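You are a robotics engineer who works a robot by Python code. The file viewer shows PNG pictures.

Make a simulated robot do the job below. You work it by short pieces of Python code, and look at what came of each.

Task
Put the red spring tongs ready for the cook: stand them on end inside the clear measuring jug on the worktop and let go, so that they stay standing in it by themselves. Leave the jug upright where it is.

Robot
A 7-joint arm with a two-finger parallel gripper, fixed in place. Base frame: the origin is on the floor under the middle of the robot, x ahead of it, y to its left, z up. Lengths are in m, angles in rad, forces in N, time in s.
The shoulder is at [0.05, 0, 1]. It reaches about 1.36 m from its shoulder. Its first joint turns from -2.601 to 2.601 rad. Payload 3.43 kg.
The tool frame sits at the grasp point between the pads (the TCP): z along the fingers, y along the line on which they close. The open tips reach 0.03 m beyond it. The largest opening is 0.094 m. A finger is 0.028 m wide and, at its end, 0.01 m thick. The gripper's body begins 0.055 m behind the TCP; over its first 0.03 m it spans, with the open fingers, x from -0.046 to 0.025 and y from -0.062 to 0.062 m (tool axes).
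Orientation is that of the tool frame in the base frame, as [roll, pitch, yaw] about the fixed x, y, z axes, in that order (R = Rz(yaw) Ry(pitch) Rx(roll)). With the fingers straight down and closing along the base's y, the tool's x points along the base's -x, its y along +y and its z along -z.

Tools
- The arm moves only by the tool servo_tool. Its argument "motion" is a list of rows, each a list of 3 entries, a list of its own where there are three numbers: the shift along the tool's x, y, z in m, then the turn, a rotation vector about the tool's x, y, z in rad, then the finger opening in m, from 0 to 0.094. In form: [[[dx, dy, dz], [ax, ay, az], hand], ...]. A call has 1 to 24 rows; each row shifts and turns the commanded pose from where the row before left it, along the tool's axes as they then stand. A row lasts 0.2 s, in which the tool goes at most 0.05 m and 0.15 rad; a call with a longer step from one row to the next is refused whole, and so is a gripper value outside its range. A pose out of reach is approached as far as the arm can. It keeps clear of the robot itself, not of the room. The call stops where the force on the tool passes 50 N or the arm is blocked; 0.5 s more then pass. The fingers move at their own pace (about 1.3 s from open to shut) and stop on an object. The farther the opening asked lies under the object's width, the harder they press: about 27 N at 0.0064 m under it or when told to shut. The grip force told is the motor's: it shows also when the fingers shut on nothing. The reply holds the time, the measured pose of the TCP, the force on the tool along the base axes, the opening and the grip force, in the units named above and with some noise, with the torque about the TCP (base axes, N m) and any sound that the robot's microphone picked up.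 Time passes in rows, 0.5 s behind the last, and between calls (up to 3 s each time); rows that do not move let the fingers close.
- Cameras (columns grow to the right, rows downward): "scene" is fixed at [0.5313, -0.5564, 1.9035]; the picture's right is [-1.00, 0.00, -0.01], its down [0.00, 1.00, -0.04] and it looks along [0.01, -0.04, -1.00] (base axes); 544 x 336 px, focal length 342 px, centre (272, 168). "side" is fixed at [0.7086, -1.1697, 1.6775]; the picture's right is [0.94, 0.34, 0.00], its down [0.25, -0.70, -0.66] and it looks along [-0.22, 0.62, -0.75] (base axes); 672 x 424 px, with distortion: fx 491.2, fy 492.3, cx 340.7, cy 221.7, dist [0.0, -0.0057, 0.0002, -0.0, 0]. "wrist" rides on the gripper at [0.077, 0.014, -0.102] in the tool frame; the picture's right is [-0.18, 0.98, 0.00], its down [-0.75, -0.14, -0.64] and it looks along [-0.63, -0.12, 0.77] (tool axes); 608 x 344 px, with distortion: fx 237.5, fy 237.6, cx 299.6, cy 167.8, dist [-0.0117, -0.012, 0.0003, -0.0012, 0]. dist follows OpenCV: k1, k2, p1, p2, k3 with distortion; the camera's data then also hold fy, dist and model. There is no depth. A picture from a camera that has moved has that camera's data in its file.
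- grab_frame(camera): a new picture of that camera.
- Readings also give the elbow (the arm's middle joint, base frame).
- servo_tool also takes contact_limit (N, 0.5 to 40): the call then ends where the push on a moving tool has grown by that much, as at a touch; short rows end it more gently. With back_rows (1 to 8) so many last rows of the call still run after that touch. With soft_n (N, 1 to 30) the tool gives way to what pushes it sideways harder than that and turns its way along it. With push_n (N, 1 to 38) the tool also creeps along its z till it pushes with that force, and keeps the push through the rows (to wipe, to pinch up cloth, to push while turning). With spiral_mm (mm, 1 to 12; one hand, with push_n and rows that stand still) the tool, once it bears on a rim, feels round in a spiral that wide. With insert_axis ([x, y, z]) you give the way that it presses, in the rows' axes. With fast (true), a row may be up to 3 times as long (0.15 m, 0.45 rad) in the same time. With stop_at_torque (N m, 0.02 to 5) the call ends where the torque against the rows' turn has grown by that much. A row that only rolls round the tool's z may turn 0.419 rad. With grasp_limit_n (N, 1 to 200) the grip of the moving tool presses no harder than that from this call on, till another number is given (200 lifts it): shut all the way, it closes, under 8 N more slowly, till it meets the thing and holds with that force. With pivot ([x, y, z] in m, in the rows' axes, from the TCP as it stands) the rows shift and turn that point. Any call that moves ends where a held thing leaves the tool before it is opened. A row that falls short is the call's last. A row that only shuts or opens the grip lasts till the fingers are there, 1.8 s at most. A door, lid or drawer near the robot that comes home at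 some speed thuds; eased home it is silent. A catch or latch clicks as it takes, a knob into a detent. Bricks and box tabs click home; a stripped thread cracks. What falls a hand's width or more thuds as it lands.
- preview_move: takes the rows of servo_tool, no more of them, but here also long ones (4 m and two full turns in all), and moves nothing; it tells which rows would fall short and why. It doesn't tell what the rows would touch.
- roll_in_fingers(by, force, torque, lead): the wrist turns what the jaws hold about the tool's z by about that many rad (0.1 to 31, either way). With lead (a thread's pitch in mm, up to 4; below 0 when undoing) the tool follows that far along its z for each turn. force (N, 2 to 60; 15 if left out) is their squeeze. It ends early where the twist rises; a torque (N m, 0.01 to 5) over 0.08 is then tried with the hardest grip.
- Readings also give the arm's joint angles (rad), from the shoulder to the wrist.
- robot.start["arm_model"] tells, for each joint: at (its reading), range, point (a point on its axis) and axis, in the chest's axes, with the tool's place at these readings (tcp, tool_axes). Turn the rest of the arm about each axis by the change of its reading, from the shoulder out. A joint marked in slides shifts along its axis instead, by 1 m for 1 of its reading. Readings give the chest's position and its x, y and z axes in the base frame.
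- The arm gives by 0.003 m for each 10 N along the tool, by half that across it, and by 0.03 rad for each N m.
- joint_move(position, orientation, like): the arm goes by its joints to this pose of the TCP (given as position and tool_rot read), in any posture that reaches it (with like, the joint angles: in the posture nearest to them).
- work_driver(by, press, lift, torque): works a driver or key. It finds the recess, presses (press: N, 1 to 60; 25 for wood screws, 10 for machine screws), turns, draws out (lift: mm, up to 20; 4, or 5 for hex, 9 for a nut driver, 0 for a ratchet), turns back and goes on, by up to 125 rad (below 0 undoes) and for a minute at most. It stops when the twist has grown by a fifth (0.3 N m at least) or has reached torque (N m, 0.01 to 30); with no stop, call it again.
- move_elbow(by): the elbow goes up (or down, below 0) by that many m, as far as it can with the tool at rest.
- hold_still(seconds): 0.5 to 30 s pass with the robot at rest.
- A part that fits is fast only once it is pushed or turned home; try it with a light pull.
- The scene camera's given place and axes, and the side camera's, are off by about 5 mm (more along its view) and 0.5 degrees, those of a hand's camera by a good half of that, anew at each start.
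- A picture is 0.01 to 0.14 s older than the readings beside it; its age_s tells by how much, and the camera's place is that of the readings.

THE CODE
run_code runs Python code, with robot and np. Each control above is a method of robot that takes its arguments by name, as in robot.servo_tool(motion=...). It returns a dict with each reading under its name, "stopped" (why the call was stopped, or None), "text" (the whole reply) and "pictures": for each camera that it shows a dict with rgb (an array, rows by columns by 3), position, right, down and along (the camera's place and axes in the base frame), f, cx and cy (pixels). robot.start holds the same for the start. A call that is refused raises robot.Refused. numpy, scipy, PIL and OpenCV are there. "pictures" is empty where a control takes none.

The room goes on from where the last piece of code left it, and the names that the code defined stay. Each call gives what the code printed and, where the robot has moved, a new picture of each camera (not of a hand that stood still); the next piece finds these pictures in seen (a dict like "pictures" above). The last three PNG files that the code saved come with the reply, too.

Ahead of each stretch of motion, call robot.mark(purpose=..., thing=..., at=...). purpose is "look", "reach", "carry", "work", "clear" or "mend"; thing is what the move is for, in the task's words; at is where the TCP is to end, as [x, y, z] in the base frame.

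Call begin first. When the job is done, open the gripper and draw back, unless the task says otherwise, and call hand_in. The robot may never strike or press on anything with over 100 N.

Request:
begin()

```text
The code runs in /workdir/runs/start0.
t: 0.0
position: [0.4063, -0.9001, 1.2205]
tool_rot: [-3.14, 0.001, -3.141]
force: [0.0, -0.5, 0.2]
moment: [0.03, 0.02, 0.01]
finger_gap: 0.094
grasp_force: 0.1
joint angles: [1.194, 1.981, 0.258, 0.297, 0.0, -1.981, -1.194]
elbow: [0.3746, -0.8138, 1.3814]
chest position: [0.0009, 0.0002, 1.0003]
chest axes: [[1.0, 0.0, 0.0], [0.0, 1.0, 0.0], [0.0, 0.0, 1.0]]
at 0 s; pictures: scene, wrist, side
```

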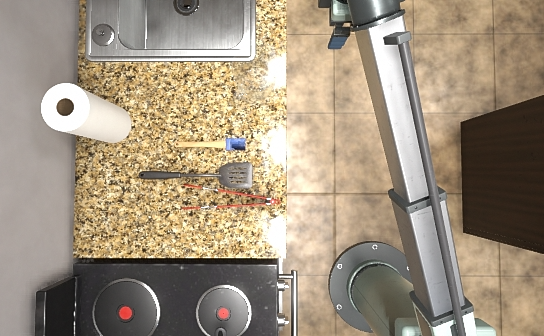

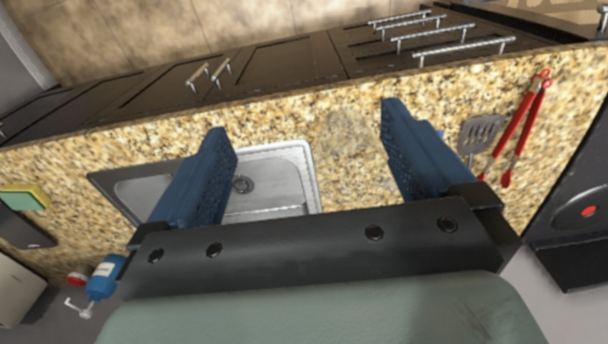

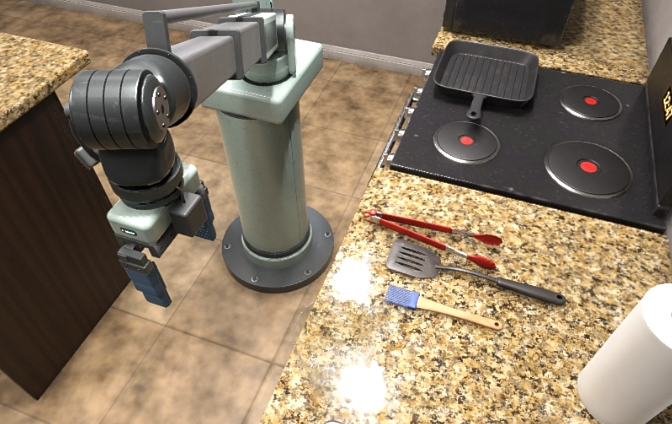

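```python
from PIL import Image
import cv2, json
S=robot.start
print({k:v for k,v in S.items() if k not in('pictures',)})
for k,p in S['pictures'].items():
    print(k,{a:b for a,b in p.items() if a!='rgb'})
def save(p,name,box=None,s=3):
    im=Image.fromarray(p['rgb'] if isinstance(p,dict) else p)
    if box: im=im.crop(box)
    im=im.resize((im.width*s,im.height*s),Image.LANCZOS); im.save(name)
P=S['pictures']
save(P['scene'],'a.png',(120,30,320,270),5)
save(P['side'],'b.png',(240,170,672,424),3)
save(P['wrist'],'c.png',(280,40,608,240),4)
```

```text
{'stopped': None, 'text': 't: 0.0\nposition: [0.4063, -0.9001, 1.2205]\ntool_rot: [-3.14, 0.001, -3.141]\nforce: [0.0, -0.5, 0.2]\nmoment: [0.03, 0.02, 0.01]\nfinger_gap: 0.094\ngrasp_force: 0.1\njoint angles: [1.194, 1.981, 0.258, 0.297, 0.0, -1.981, -1.194]\nelbow: [0.3746, -0.8138, 1.3814]\nchest position: [0.0009, 0.0002, 1.0003]\nchest axes: [[1.0, 0.0, 0.0], [0.0, 1.0, 0.0], [0.0, 0.0, 1.0]]', 't': 0.0, 'position': [0.4063, -0.9001, 1.2205], 'tool_rot': [-3.14, 0.001, -3.141], 'force': [0.0, -0.5, 0.2], 'moment': [0.03, 0.02, 0.01], 'finger_gap': 0.094, 'grasp_force': 0.1, 'joint angles': [1.194, 1.981, 0.258, 0.297, 0.0, -1.981, -1.194], 'elbow': [0.3746, -0.8138, 1.3814], 'chest position': [0.0009, 0.0002, 1.0003], 'chest axes': [[1.0, 0.0, 0.0], [0.0, 1.0, 0.0], [0.0, 0.0, 1.0]], 'arm_model': {'at': [1.1945, 1.98077, 0.25901, 0.29688, 0.0, -1.98077, -1.1945], 'range': [[-2.56563, 2.56563], [0.66323, 2.40855], [0.0, 0.33161], [0.0, 0.33161], [-2.86234, 2.86234], [-2.00713, 2.00713], [-3.00197, 3.00197]], 'point': [[0.05, 0.0, -0.13], [0.05, 0.0, 0.0], [0.2653, -0.545, 0.2547], [0.3721, -0.8153, 0.3811], [0.3721, -0.8153, 0.3811], [0.4058, -0.9006, 0.421], [0.4058, -0.9006, 0.356]], 'axis': [[0.0, 0.0, -1.0], [-0.93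, -0.3675, 0.0], [0.337, -0.8529, 0.3987], [0.337, -0.8529, 0.3987], [0.337, -0.8529, 0.3987], [-0.93, -0.3675, 0.0], [0.0, 0.0, -1.0]], 'slides': [False, False, True, True, False, False, False], 'tcp': [0.4058, -0.9006, 0.221], 'tool_axes': [[-1.0, 0.0, 0.0], [0.0, 1.0, 0.0], [0.0, 0.0, -1.0]]}}
scene {'position': array([ 0.5313, -0.5564,  1.9035]), 'right': array([-1.    ,  0.    , -0.0094]), 'down': array([ 4.000e-04,  9.991e-01, -4.210e-02]), 'along': array([ 0.0094, -0.0421, -0.9991]), 'f': 342.5, 'cx': 272.0, 'cy': 168.0, 'age_s': 0.084}
wrist {'position': array([ 0.3285, -0.8867,  1.3221]), 'right': array([ 1.837e-01,  9.830e-01, -8.000e-04]), 'down': array([ 0.7531, -0.1403,  0.6428]), 'along': array([ 0.6317, -0.1187, -0.766 ]), 'f': 237.5, 'cx': 299.6, 'cy': 167.8, 'fy': 237.6, 'dist': array([-0.0117, -0.012 ,  0.0003, -0.0012,  0.    ]), 'model': 'radial', 'age_s': 0.099}
side {'position': array([ 0.7086, -1.1697,  1.6775]), 'right': array([0.941 , 0.3383, 0.    ]), 'down': array([ 0.2529, -0.7035, -0.6642]), 'along': array([-0.2247,  0.625 , -0.7476]), 'f': 491.2, 'cx': 340.7, 'cy': 221.7, 'fy': 492.3, 'dist': array([ 0.    , -0.0057,  0.0002, -0.    ,  0.    ]), 'model': 'radial', 'age_s': 0.074}
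at 0 s; pictures: a.png, b.png, c.png
```

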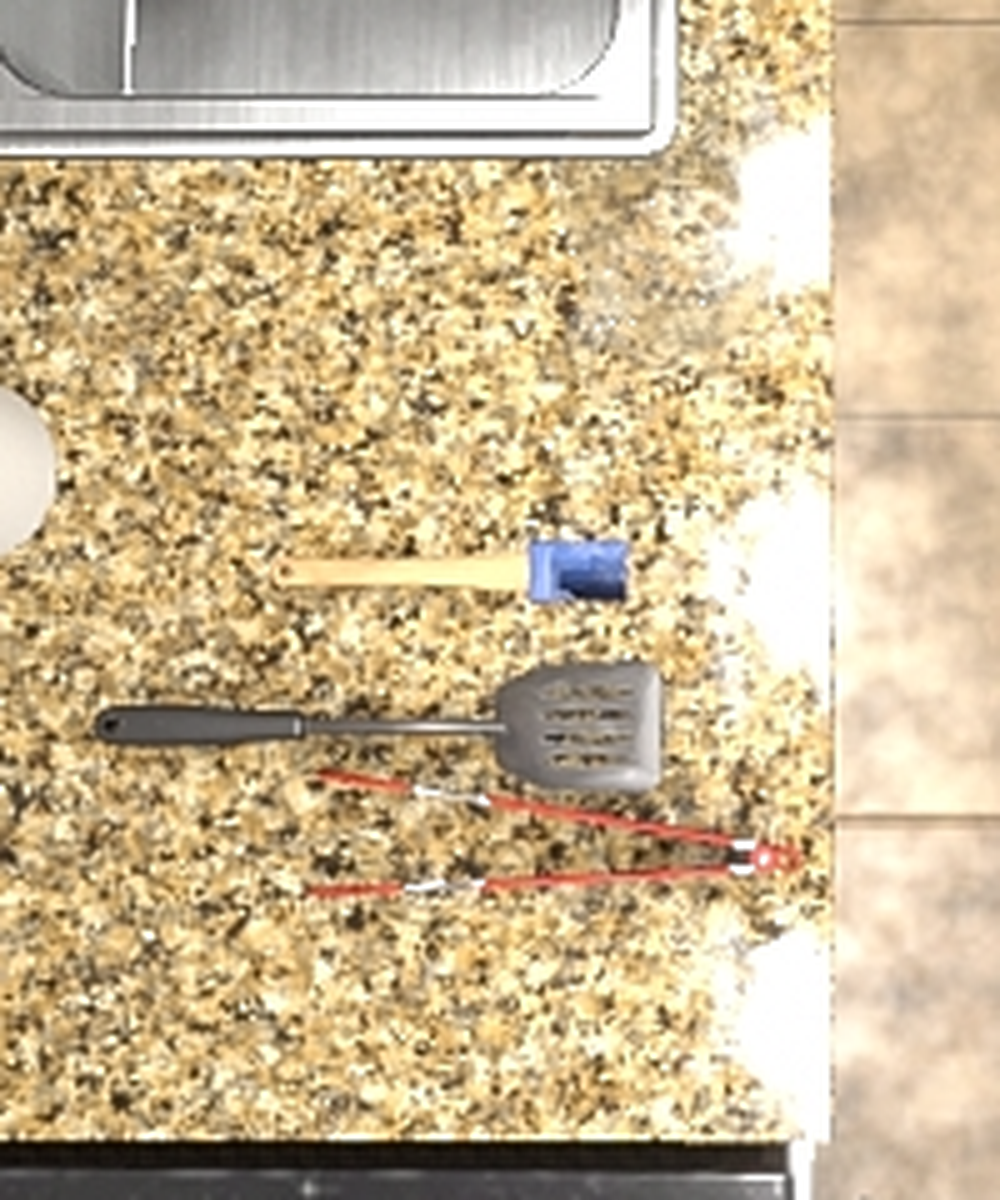

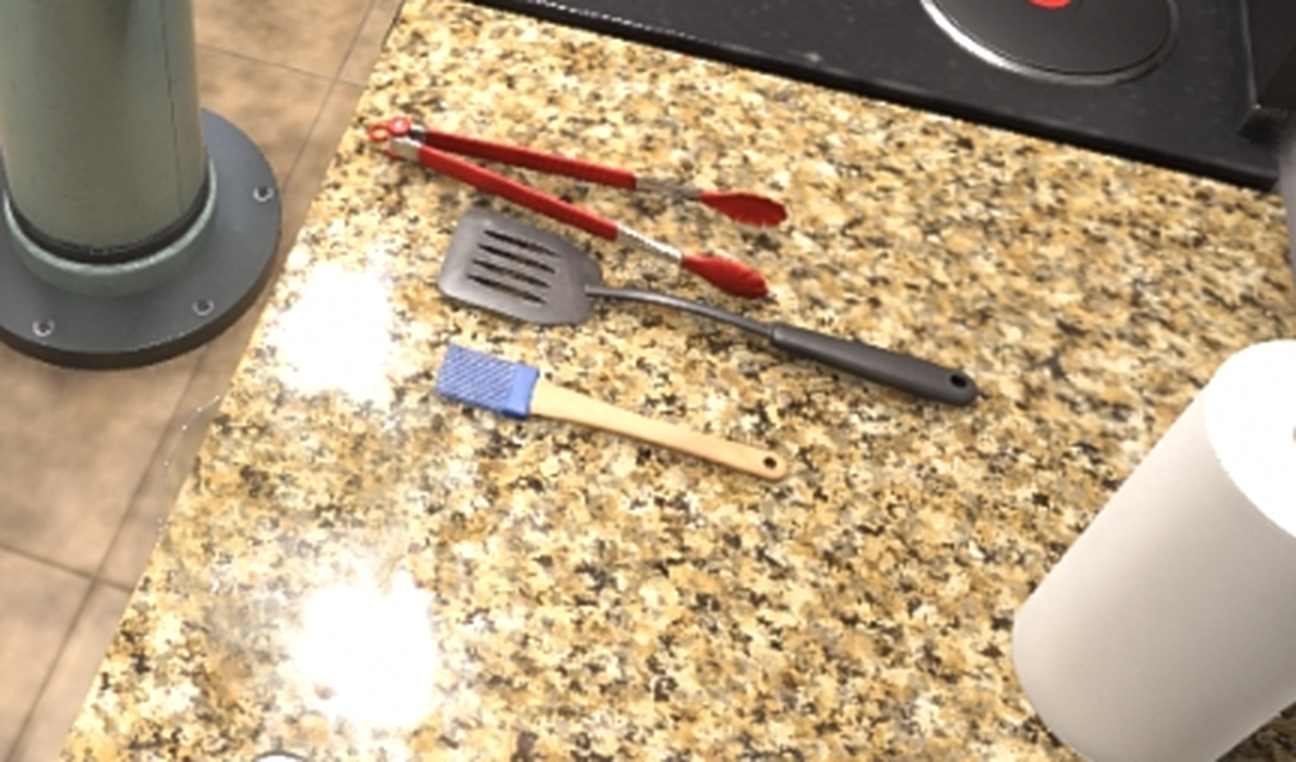

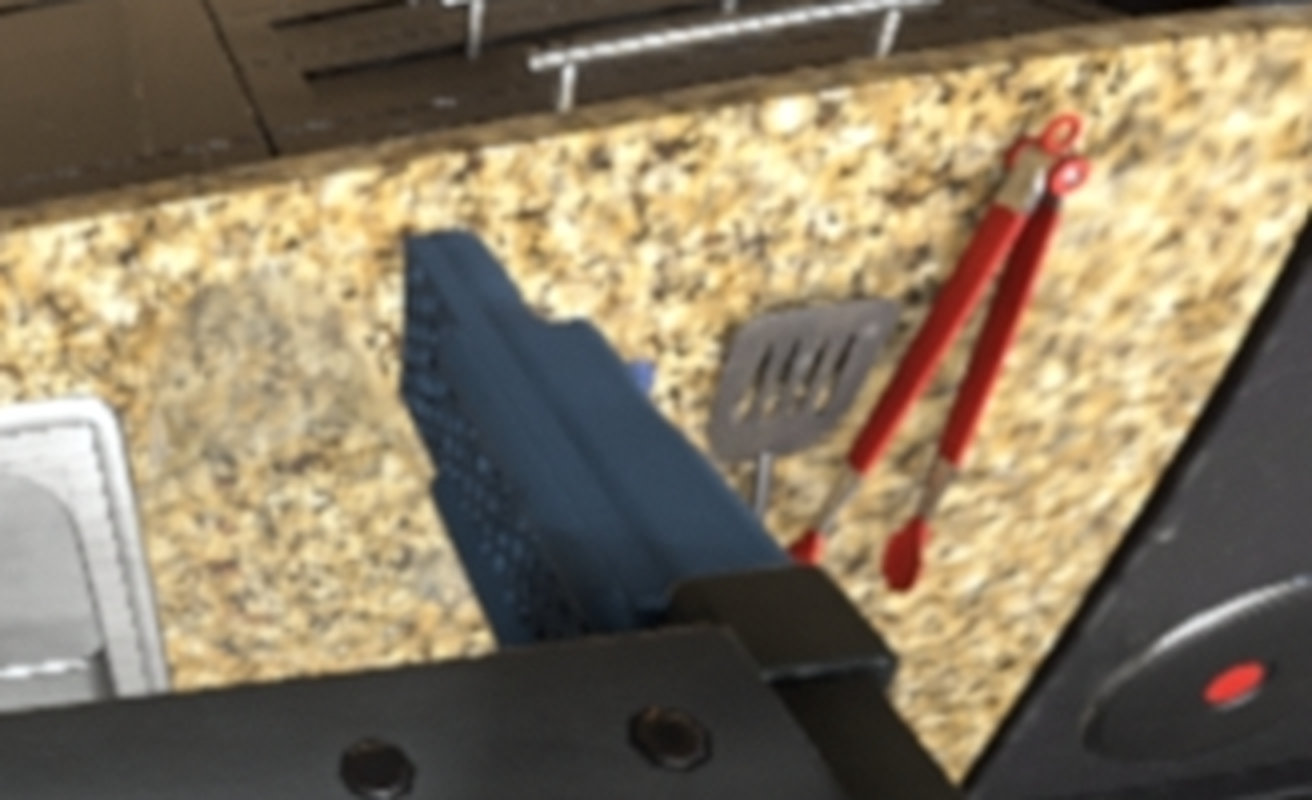

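```python
def grab(cam,n=1):
    acc=None
    for i in range(n):
        r=robot.grab_frame(camera=cam)
        p=r['pictures'][cam]
        acc=p['rgb'].astype(float) if acc is None else acc+p['rgb']
    p=dict(p); p['avg']=acc/n; p['rgb']=np.clip(acc/n+.5,0,255).astype(np.uint8); p['t']=r.get('t')
    return p
A={c:grab(c,8) for c in ['scene','side','wrist']}
print([A[c]['t'] for c in A])
save(A['scene'],'a.png',(210,35,300,125),10)
save(A['side'],'b.png',(270,270,430,424),7)
save(A['wrist'],'c.png',(295,85,425,215),8)
```

```text
[None, None, None]
at 0 s; pictures: a.png, b.png, c.png
```

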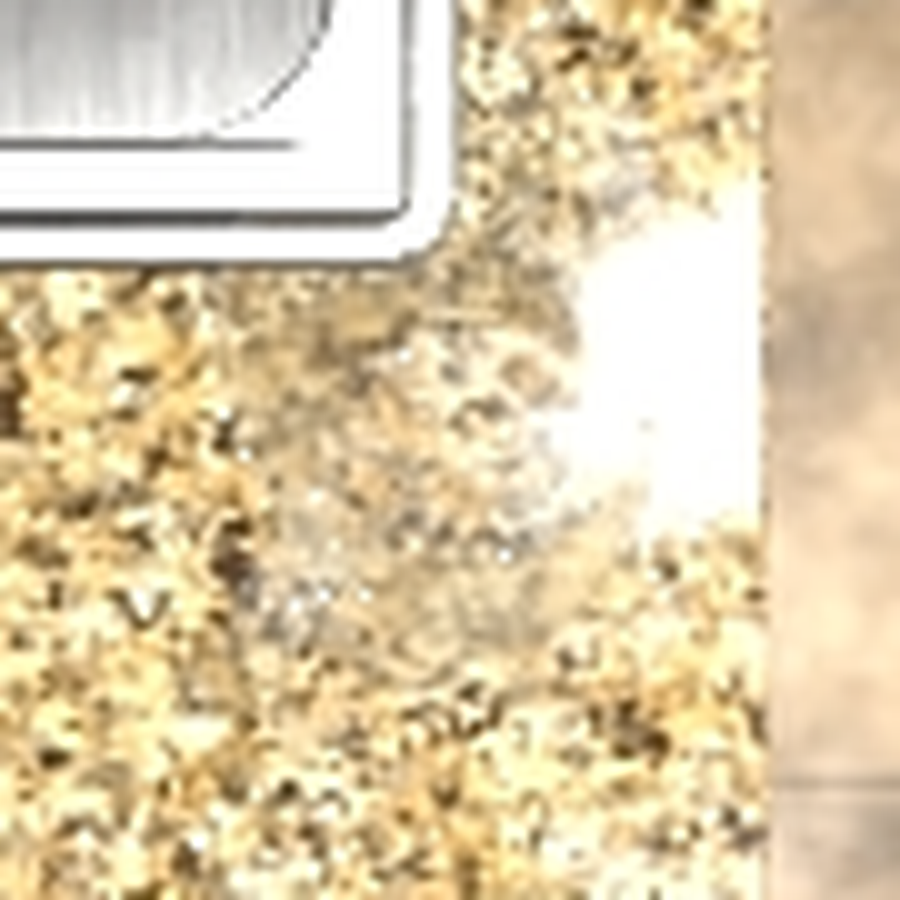

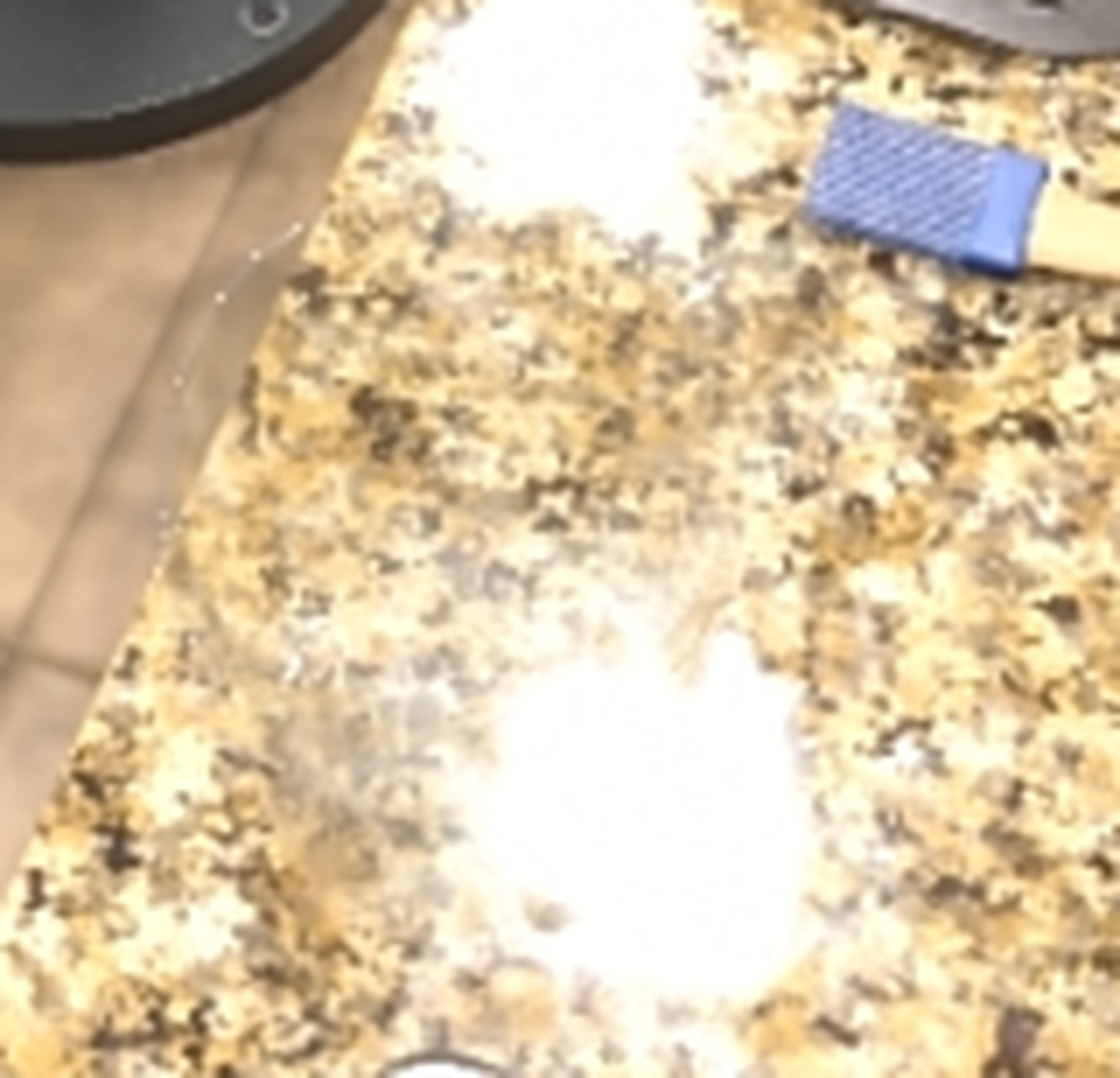

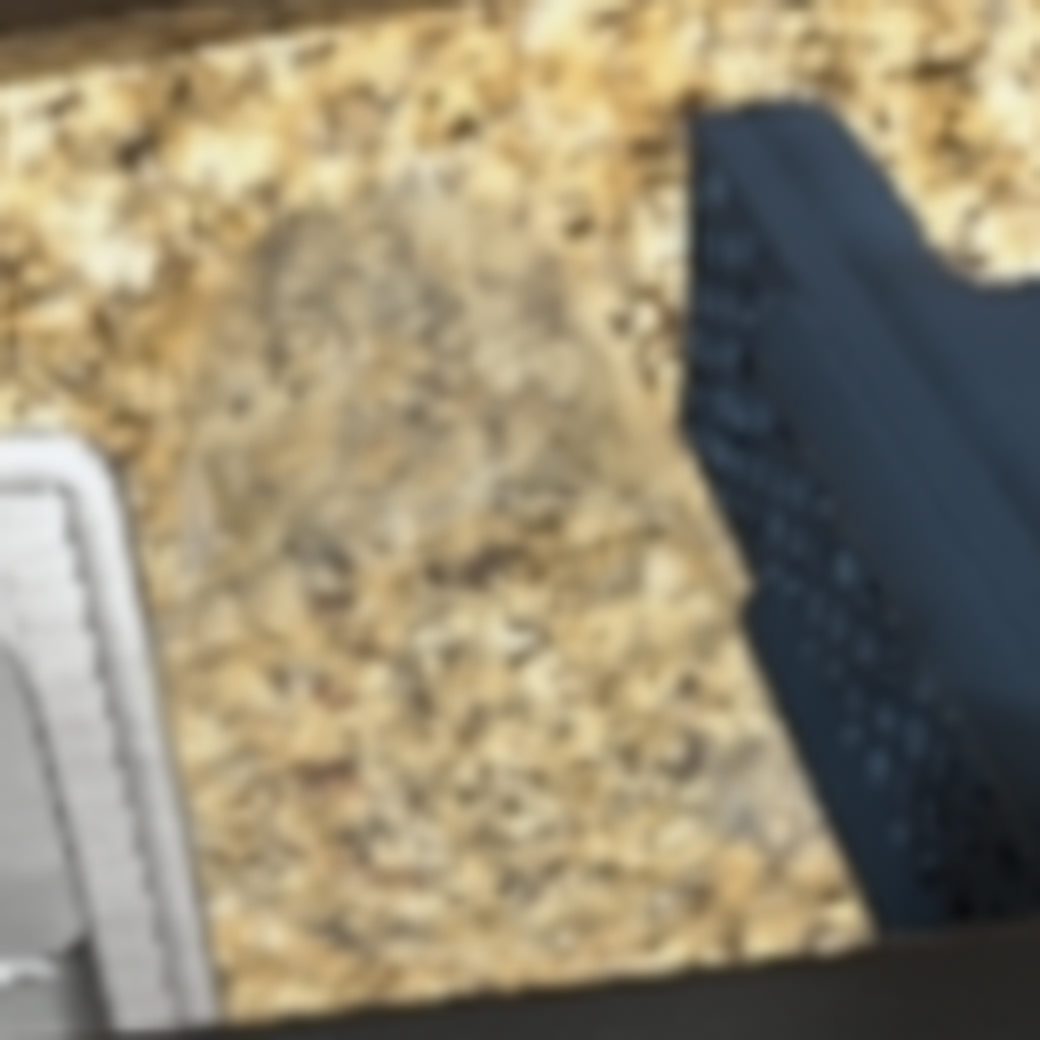

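```python
from scipy.spatial.transform import Rotation as Rot
from scipy.optimize import least_squares
def K(p): return np.array([[p['f'],0,p['cx']],[0,p.get('fy',p['f']),p['cy']],[0,0,1.]])
def D(p): return np.array(p.get('dist',np.zeros(5)),float)
def RC(p):
    R=np.array([p['right'],p['down'],p['along']],float)
    u,s,vt=np.linalg.svd(R); return u@vt
def proj(p,X):
    X=np.asarray(X,float); sh=X.shape[:-1]; X=X.reshape(-1,3)
    c=(X-p['position'])@RC(p).T
    x=c[:,0]/c[:,2]; y=c[:,1]/c[:,2]; k1,k2,p1,p2,k3=D(p); r2=x*x+y*y
    r2c=np.minimum(r2,3)
    g=1+k1*r2c+k2*r2c**2+k3*r2c**3
    xd=x*g+2*p1*x*y+p2*(r2+2*x*x); yd=y*g+p1*(r2+2*y*y)+2*p2*x*y
    Km=K(p)
    return np.stack([xd*Km[0,0]+Km[0,2],yd*Km[1,1]+Km[1,2]],-1).reshape(sh+(2,))
def ray(p,uv):
    n=cv2.undistortPoints(np.array(uv,float).reshape(-1,1,2),K(p),D(p)).reshape(-1,2)
    d=np.c_[n,np.ones(len(n))]@RC(p); d/=np.linalg.norm(d,axis=1)[:,None]
    return d.squeeze()
def onz(p,uv,z):
    d=ray(p,uv); t=(z-p['position'][2])/d[...,2]
    return p['position']+d*np.asarray(t)[...,None]
def tri(obs):
    M=np.zeros((3,3));b=np.zeros(3)
    for p,uv in obs:
        d=ray(p,uv); Q=np.eye(3)-np.outer(d,d); M+=Q;b+=Q@p['position']
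    X=np.linalg.solve(M,b)
    return X.round(4),[(proj(p,X)-uv).round(1) for p,uv in obs]
sc,sd,wr=A['scene'],A['side'],A['wrist']
f=lambda x,y,b,s:(b[0]+x/s,b[1]+y/s)
a=lambda x,y:f(x,y,(120,30),5); b=lambda x,y:f(x,y,(240,170),3); c=lambda x,y:f(x,y,(280,40),4)
print('brush hole',tri([(sc,a(284,571)),(sd,b(770,461))]))
print('spat hole',tri([(sc,a(111,724)),(sd,b(958,381))]))
print('pivot top',tri([(sc,a(764,857)),(sd,b(400,125)),(wr,c(1069,175))]))
print('ring',tri([(sc,a(790,859)),(sd,b(379,133)),(wr,c(1060,133))]))
print('tip1',tri([(sc,a(313,774)),(sd,b(767,288))]))
print('tip2',tri([(sc,a(305,893)),(sd,b(787,214)),(wr,c(898,590))]))
def ortho(p,z,x0,x1,y0,y1,res,key='rgb'):
    xs=np.arange(x1,x0,-res); ys=np.arange(y0,y1,res)
    X,Y=np.meshgrid(xs,ys); uv=proj(p,np.stack([X,Y,np.full_like(X,z)],-1)).astype(np.float32)-0.5
    return cv2.remap(p[key],uv[...,0],uv[...,1],cv2.INTER_CUBIC)
```

```text
brush hole (array([ 0.8166, -0.6669,  0.9187]), [array([-0.2,  0. ]), array([-0.3, -0. ])])
spat hole (array([ 0.9139, -0.5781,  0.9249]), [array([-0.4,  0. ]), array([-0.7,  0. ])])
pivot top (array([ 0.5395, -0.5034,  0.9383]), [array([-0.5, -0.1]), array([-0.3, -0. ]), array([ 0.5, -0.5])])
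ring (array([ 0.5254, -0.5024,  0.9247]), [array([-0.7, -0.4]), array([ 0. , -0.3]), array([ 0.7, -1.2])])
tip1 (array([ 0.7961, -0.5495,  0.9282]), [array([-0.2,  0. ]), array([-0.4,  0. ])])
tip2 (array([ 0.8002, -0.4825,  0.9284]), [array([-0.4, -0.2]), array([-0.1, -0.7]), array([-0.4, -0.4])])
at 0 s; pictures: none, as the robot has not moved
```

```python
box=(0.46,0.90,-0.95,-0.33); res=0.001
def gray(i): return cv2.cvtColor(i,cv2.COLOR_RGB2GRAY).astype(np.float32)
def hp(g,s1=1.5,s2=8): return cv2.GaussianBlur(g,(0,0),s1)-cv2.GaussianBlur(g,(0,0),s2)
def match(p,q,z,pts,h=0.03,sr=0.02,res=0.001):
    out=[]
    for x,y in pts:
        t=hp(gray(ortho(p,z,x-h-sr,x+h+sr,y-h-sr,y+h+sr,res))); n=int(round(sr/res)); t=t[n:-n,n:-n]
        i=hp(gray(ortho(q,z,x-h-sr,x+h+sr,y-h-sr,y+h+sr,res)))
        m=cv2.matchTemplate(i,t,cv2.TM_CCOEFF_NORMED); _,mx,_,l=cv2.minMaxLoc(m)
        if 0<l[0]<m.shape[1]-1 and 0<l[1]<m.shape[0]-1:
            sub=lambda a,b,c:0.5*(a-c)/(a-2*b+c+1e-9)
            dx=l[0]-n+sub(*m[l[1],l[0]-1:l[0]+2]); dy=l[1]-n+sub(*m[l[1]-1:l[1]+2,l[0]])
            out.append((x,y,-dx*res,dy*res,mx))
    return np.array(out)
pts=[(x,y) for x in np.arange(0.53,1.05,0.06) for y in np.arange(-0.87,-0.35,0.06)]
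np.set_printoptions(precision=4,suppress=True,linewidth=160)
m1=match(sc,sd,0.912,pts); m2=match(sc,wr,0.912,pts)
print(m1[m1[:,4]>0.75]); print(m2[m2[:,4]>0.6])
O=[ortho(p,0.912,*box,res) for p in (sc,sd,wr)]
Image.fromarray(np.hstack(O)).save('a.png')
```

```text
[[ 0.53   -0.81    0.002  -0.0042  0.8557]
 [ 0.53   -0.75    0.0018 -0.004   0.9473]
 [ 0.53   -0.57    0.0013 -0.0033  0.916 ]
 [ 0.59   -0.75    0.0021 -0.004   0.9313]
 [ 0.59   -0.69    0.002  -0.0035  0.8537]
 [ 0.59   -0.39    0.0013 -0.0024  0.9383]
 [ 0.65   -0.75    0.0026 -0.0037  0.9247]
 [ 0.65   -0.39    0.0018 -0.0022  0.972 ]
 [ 0.71   -0.81    0.0029 -0.0039  0.9645]
 [ 0.71   -0.75    0.0028 -0.0035  0.9653]
 [ 0.71   -0.63    0.0028 -0.0023  0.7591]
 [ 0.71   -0.39    0.0021 -0.002   0.9708]
 [ 0.77   -0.81    0.0032 -0.0038  0.9638]
 [ 0.77   -0.75    0.0032 -0.0034  0.9703]
 [ 0.77   -0.69    0.0029 -0.002   0.7545]
 [ 0.77   -0.63    0.0029 -0.0025  0.7935]
 [ 0.77   -0.39    0.0023 -0.0018  0.9642]
 [ 0.83   -0.75    0.0034 -0.0032  0.9677]
 [ 0.83   -0.69    0.0034 -0.003   0.8288]
 [ 0.83   -0.63    0.0032 -0.0026  0.9009]
 [ 0.83   -0.51    0.0029 -0.0022  0.9727]
 [ 0.83   -0.45    0.0029 -0.0019  0.9549]
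 [ 0.83   -0.39    0.0026 -0.0018  0.9684]
 [ 0.89   -0.75    0.0037 -0.0031  0.9741]
 [ 0.89   -0.69    0.0036 -0.0028  0.9624]
 [ 0.89   -0.63    0.0034 -0.0026  0.9496]
 [ 0.89   -0.51    0.0031 -0.002   0.9826]
 [ 0.89   -0.45    0.003  -0.0018  0.9783]
 [ 0.89   -0.39    0.003  -0.0016  0.966 ]
 [ 0.95   -0.75    0.004  -0.0028  0.9489]
 [ 0.95   -0.69    0.0036 -0.0026  0.9222]
 [ 0.95   -0.63    0.0039 -0.0022  0.9704]
 [ 0.95   -0.57    0.0037 -0.0019  0.9369]
 [ 0.95   -0.51    0.0035 -0.0018  0.9727]
 [ 0.95   -0.45    0.0032 -0.0016  0.9715]
 [ 0.95   -0.39    0.0032 -0.0014  0.9727]
 [ 1.01   -0.57    0.0037 -0.002   0.838 ]
 [ 1.01   -0.51    0.0038 -0.0016  0.9677]
 [ 1.01   -0.45    0.0036 -0.0014  0.9646]
 [ 1.01   -0.39    0.0035 -0.0012  0.965 ]]
[[ 0.53   -0.81    0.002  -0.0046  0.7484]
 [ 0.53   -0.57    0.0011 -0.0031  0.8175]
 [ 0.59   -0.87    0.0022 -0.0048  0.7784]
 [ 0.59   -0.81    0.0024 -0.0047  0.7872]
 [ 0.59   -0.63    0.0022 -0.0034  0.8089]
 [ 0.59   -0.39    0.0014 -0.0015  0.8704]
 [ 0.65   -0.87    0.0033 -0.005   0.8131]
 [ 0.65   -0.81    0.0029 -0.0043  0.8742]
 [ 0.65   -0.39    0.0022 -0.0009  0.8722]
 [ 0.71   -0.87    0.0039 -0.0047  0.8838]
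 [ 0.71   -0.81    0.0037 -0.0043  0.9123]
 [ 0.71   -0.39    0.0029 -0.0004  0.8442]
 [ 0.77   -0.87    0.0042 -0.0049  0.8389]
 [ 0.77   -0.81    0.0042 -0.0042  0.8692]
 [ 0.77   -0.39    0.0036 -0.0001  0.8268]
 [ 0.83   -0.39    0.0042  0.      0.813 ]
 [ 0.89   -0.39    0.0048  0.0005  0.7665]]
at 0 s; pictures: a.png
```

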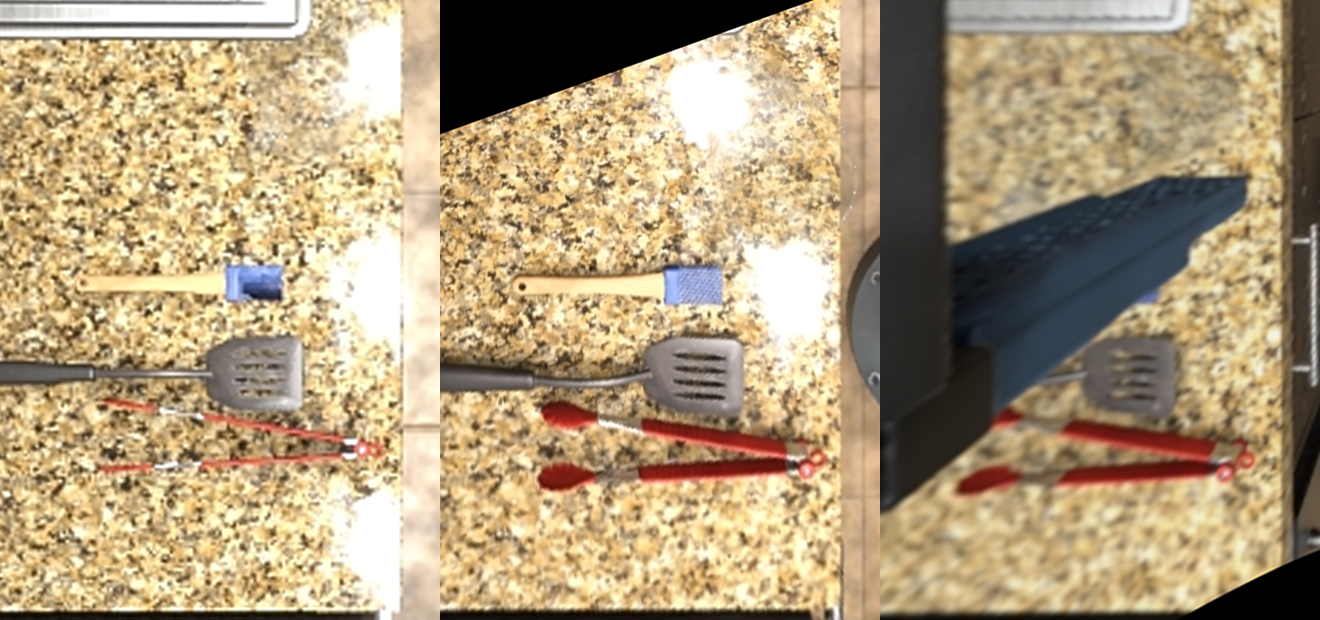

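```python
def adj(p,v):
    q=dict(p); R=Rot.from_rotvec(v[3:6]).as_matrix()
    q['position']=p['position']+v[:3]
    for k in('right','down','along'): q[k]=R@p[k]
    return q
g1=m1[m1[:,4]>0.9]; g2=m2[m2[:,4]>0.74]
def pix(p,q,m,z=0.912):
    return proj(p,np.c_[m[:,:2],np.full(len(m),z)]),proj(q,np.c_[m[:,:2]+m[:,2:4],np.full(len(m),z)])
u1,v1=pix(sc,sd,g1); u2,v2=pix(sc,wr,g2)
def resid(x):
    a_,b_,c_=adj(sc,x[0:6]),adj(sd,x[6:12]),adj(wr,x[12:18]); z=x[18]
    r=[((onz(a_,u1,z)-onz(b_,v1,z))[:,:2]/0.0003).ravel(),((onz(a_,u2,z)-onz(c_,v2,z))[:,:2]/0.0004).ravel()]
    s=np.r_[[.004,.004,.007],[.006]*3,[.005]*3,[.006]*3,[.0025]*3,[.004]*3]
    r.append(x[:18]/s)
    return np.concatenate(r)
sol=least_squares(resid,np.r_[np.zeros(18),0.912],x_scale=0.005); print(sol.x, sol.cost, np.sqrt(np.diag(np.linalg.inv(sol.jac.T@sol.jac))))
X0=sol.x; ZC=X0[18]
sc2,sd2,wr2=adj(sc,X0[:6]),adj(sd,X0[6:12]),adj(wr,X0[12:18])
box=(0.46,0.86,-1.0,-0.62); res=0.001
O=[ortho(p,ZC,*box,res) for p in (sc2,sd2,wr2)]
Image.fromarray(np.hstack(O)).resize((1800,570),Image.LANCZOS).save('a.png')
G=[cv2.GaussianBlur(o.astype(np.float32),(0,0),s) for o,s in zip(O,(1.5,1.7,0.8))]
def dimg(a,b,k=3):
    d=a-b; d-=np.median(d.reshape(-1,3),0); return np.clip(128+k*d,0,255).astype(np.uint8)
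Image.fromarray(np.hstack([dimg(G[0],G[1]),dimg(G[2]*1.1,G[0]),dimg(G[2]*1.1,G[1])])).resize((1800,570),Image.LANCZOS).save('b.png')
```

```text
[ 0.0007 -0.0028  0.0052  0.0004  0.001   0.0023 -0.001  -0.0004 -0.001   0.0012  0.0008  0.0001 -0.      0.0012 -0.0004 -0.0003  0.0028  0.      0.9116] 5.774130172091056 [0.0025 0.0029 0.0039 0.0019 0.0016 0.0028 0.0028 0.003  0.0028 0.0008 0.0008 0.0028 0.0021 0.002  0.0023 0.0009 0.0009 0.0028 0.0041]
at 0 s; pictures: a.png, b.png
```

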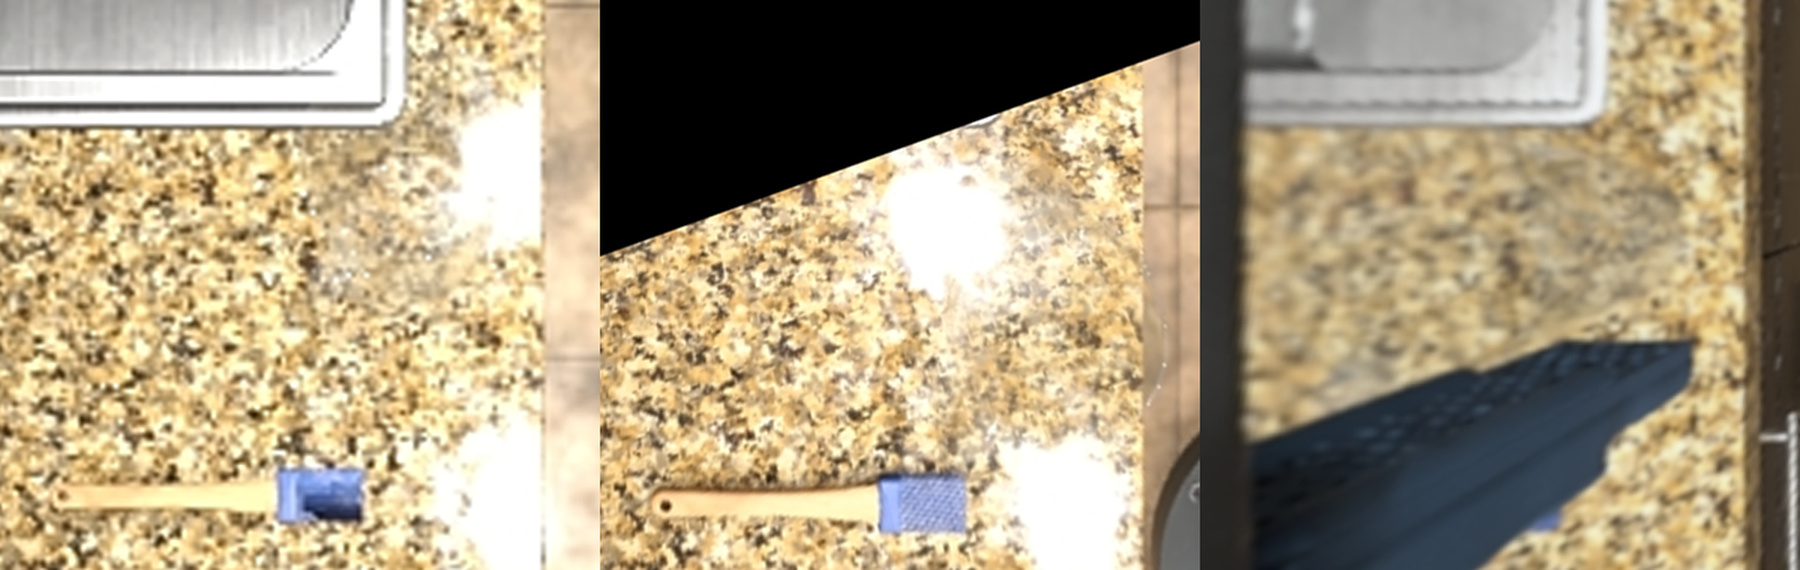

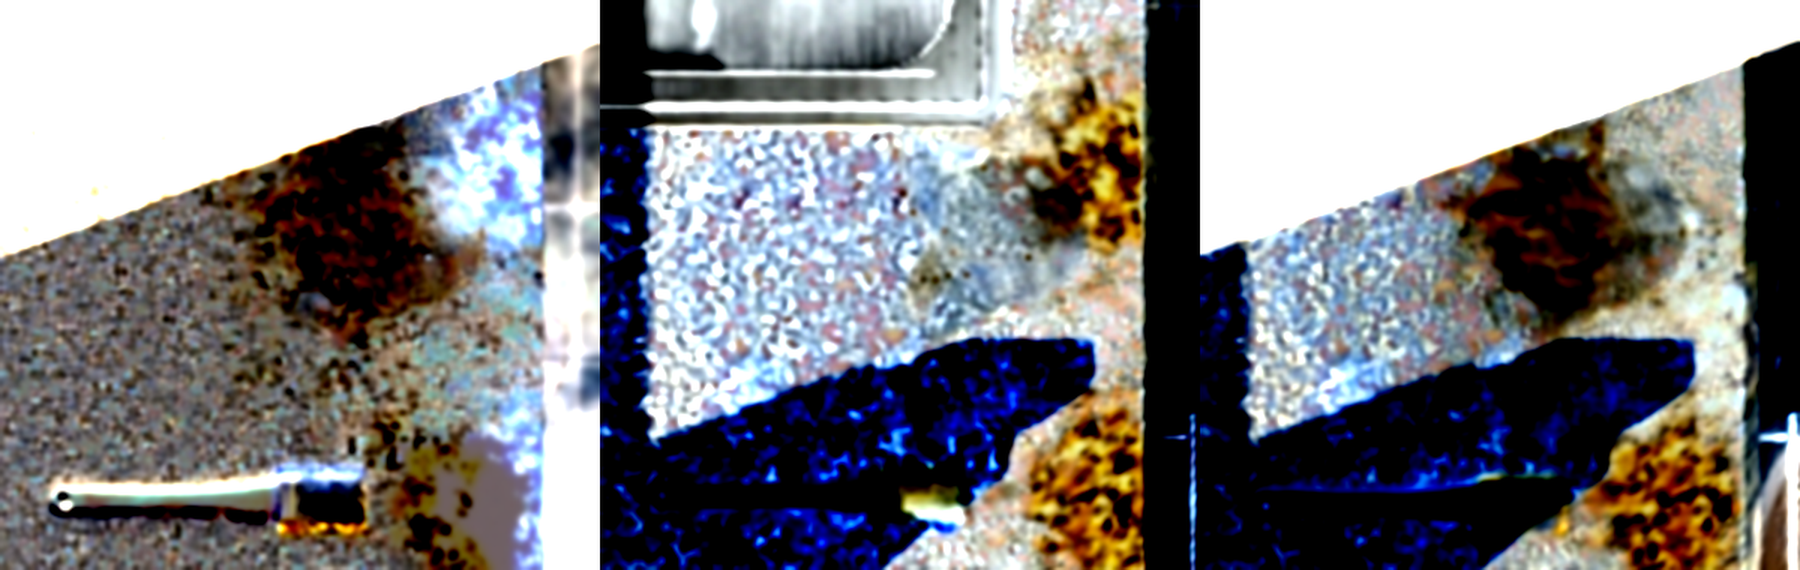

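```python
A={c:grab(c,24) for c in ['scene','side','wrist']}
for q,c in((sc2,'scene'),(sd2,'side'),(wr2,'wrist')): q['rgb']=A[c]['rgb']; q['avg']=A[c]['avg']
def tint(p,fitbox,box,s,k=25,sig=1.0):
    I=p['avg']; x0,y0,x1,y1=fitbox
    def F(I):
        R,B=I[...,0]/255,I[...,2]/255
        return np.stack([np.ones_like(R),R,B,R*R,B*B,R*B,R**3,B**3,R*R*B,B*B*R],-1)
    Z=I[y0:y1,x0:x1].reshape(-1,3); Z=Z[Z[:,0]<250]
    w=np.linalg.lstsq(F(Z),Z[:,1],rcond=None)[0]
    r=I[...,1]-F(I)@w; m=(I[...,0]<250).astype(float)
    r=cv2.GaussianBlur(r*m,(0,0),sig)/(cv2.GaussianBlur(m,(0,0),sig)+1e-3)
    g=np.clip(128+k*r,0,255).astype(np.uint8)
    return np.array(Image.fromarray(g).crop(box).resize(((box[2]-box[0])*s,(box[3]-box[1])*s),Image.BICUBIC))
Image.fromarray(tint(sc2,(140,68,225,130),(200,30,300,130),8)).save('a.png')
Image.fromarray(tint(sd2,(420,340,560,420),(260,260,440,424),5)).save('b.png')
Image.fromarray(tint(wr2,(410,80,500,108),(285,85,435,215),6,k=35)).save('c.png')
```

```text
at 0 s; pictures: a.png, b.png, c.png
```

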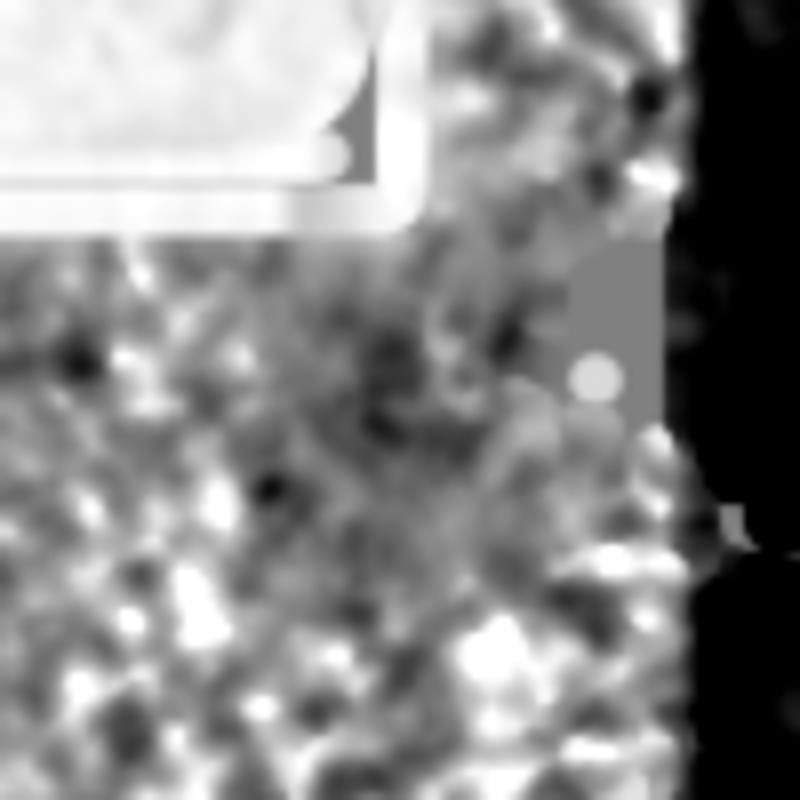

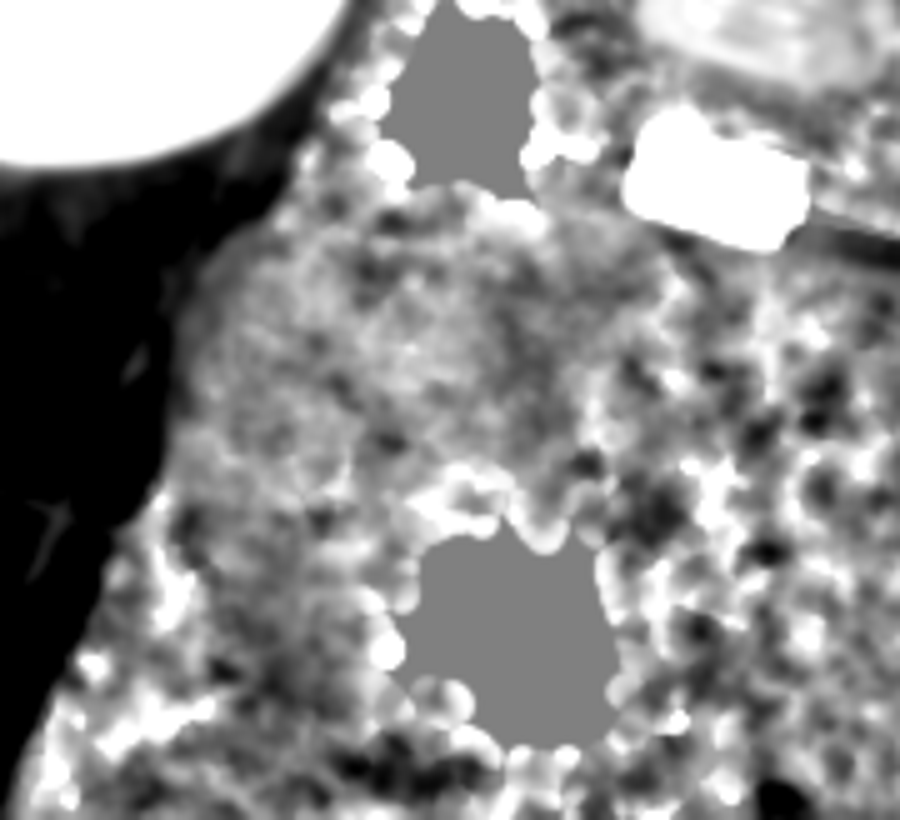

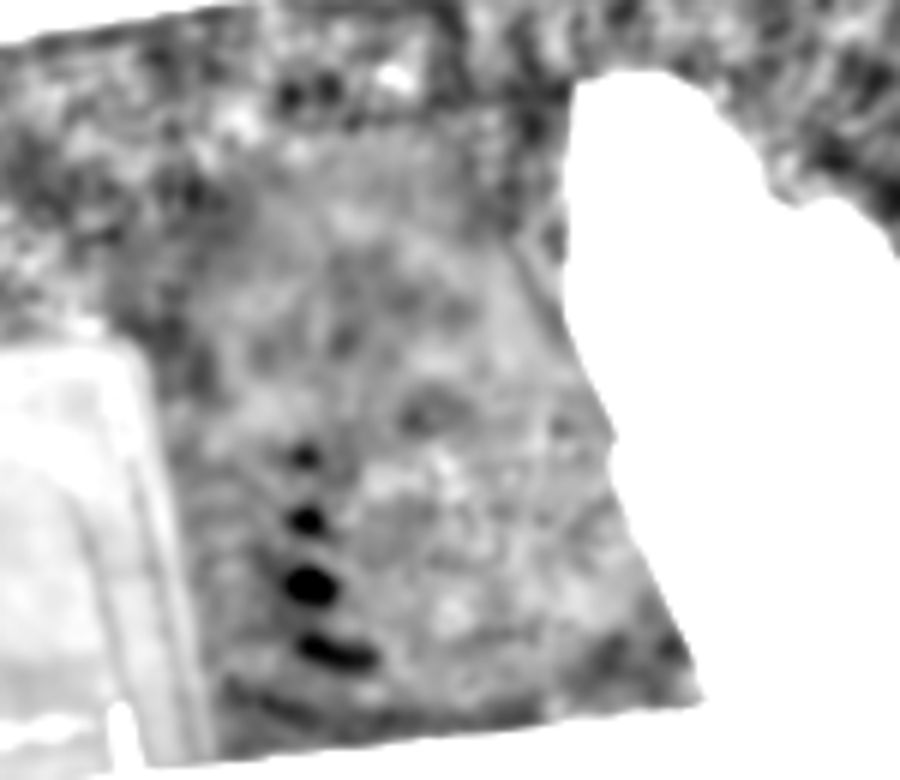

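```python
def warp_to(p,q,z,ss=3):
    H,W=p['rgb'].shape[:2]
    u,v=np.meshgrid((np.arange(W*ss)+.5)/ss,(np.arange(H*ss)+.5)/ss)
    X=onz(p,np.stack([u,v],-1).reshape(-1,2),z)
    uv=(proj(q,X).reshape(H*ss,W*ss,2)-.5).astype(np.float32)
    w=cv2.remap(q['avg'].astype(np.float32),uv[...,0],uv[...,1],cv2.INTER_CUBIC)
    return cv2.resize(w,(W,H),interpolation=cv2.INTER_AREA), cv2.resize(X.reshape(H*ss,W*ss,3),(W,H),interpolation=cv2.INTER_AREA)
def predict(p,q,maskf,n=2):
    w,X=warp_to(p,q,ZC); m=maskf(X)&(w.max(-1)>5)&(p['avg'][...,0]>p['avg'][...,2]+8)
    out=np.zeros_like(w)
    for ch in range(3):
        F=[np.roll(w[...,ch],(i,j),(0,1)) for i in range(-n,n+1) for j in range(-n,n+1)]+[w[...,k] for k in range(3) if k!=ch]+[np.ones(w.shape[:2])]
        F=np.stack(F,-1); mm=m.copy()
        for it in range(3):
            c_=np.linalg.lstsq(F[mm],p['avg'][...,ch][mm],rcond=None)[0]
            e=F@c_-p['avg'][...,ch]; s=e[mm].std(); mm=m&(abs(e)<2.5*s)
        out[...,ch]=F@c_
    print('rms',s,m.sum())
    return out
def up(a,box,s): 
    return np.array(Image.fromarray(np.clip(a,0,255).astype(np.uint8)).crop(box).resize(((box[2]-box[0])*s,(box[3]-box[1])*s),Image.BICUBIC))
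inb=lambda X,x0,x1,y0,y1:(X[...,0]>x0)&(X[...,0]<x1)&(X[...,1]>y0)&(X[...,1]<y1)
pS=predict(sd2,sc2,lambda X:inb(X,0.70,0.85,-0.82,-0.69))
pW=predict(wr2,sc2,lambda X:inb(X,0.5,0.57,-1.03,-0.95)|inb(X,0.52,0.58,-0.62,-0.54))
def slope(I,Pp,s=1.6):
    g=lambda a:cv2.GaussianBlur(a,(0,0),s)
    a=I.mean(-1); b=Pp.mean(-1).astype(float)
    return (g(a*b)-g(a)*g(b))/(g(b*b)-g(b)**2+5)
bx=(260,260,440,424)
Image.fromarray(np.hstack([up(128+4*(sd2['avg']-pS),bx,5),up(np.repeat(slope(sd2['avg'],pS)[...,None]*200,3,-1),bx,5)])).save('a.png')
bx=(285,85,435,215)
Image.fromarray(np.hstack([up(128+4*(wr2['avg']-pW),bx,6),up(np.repeat(slope(wr2['avg'],pW)[...,None]*200,3,-1),bx,6)])).save('b.png')
```

```text
rms 12.85227536459585 6682
rms 9.884299824246392 2747
at 0 s; pictures: a.png, b.png
```

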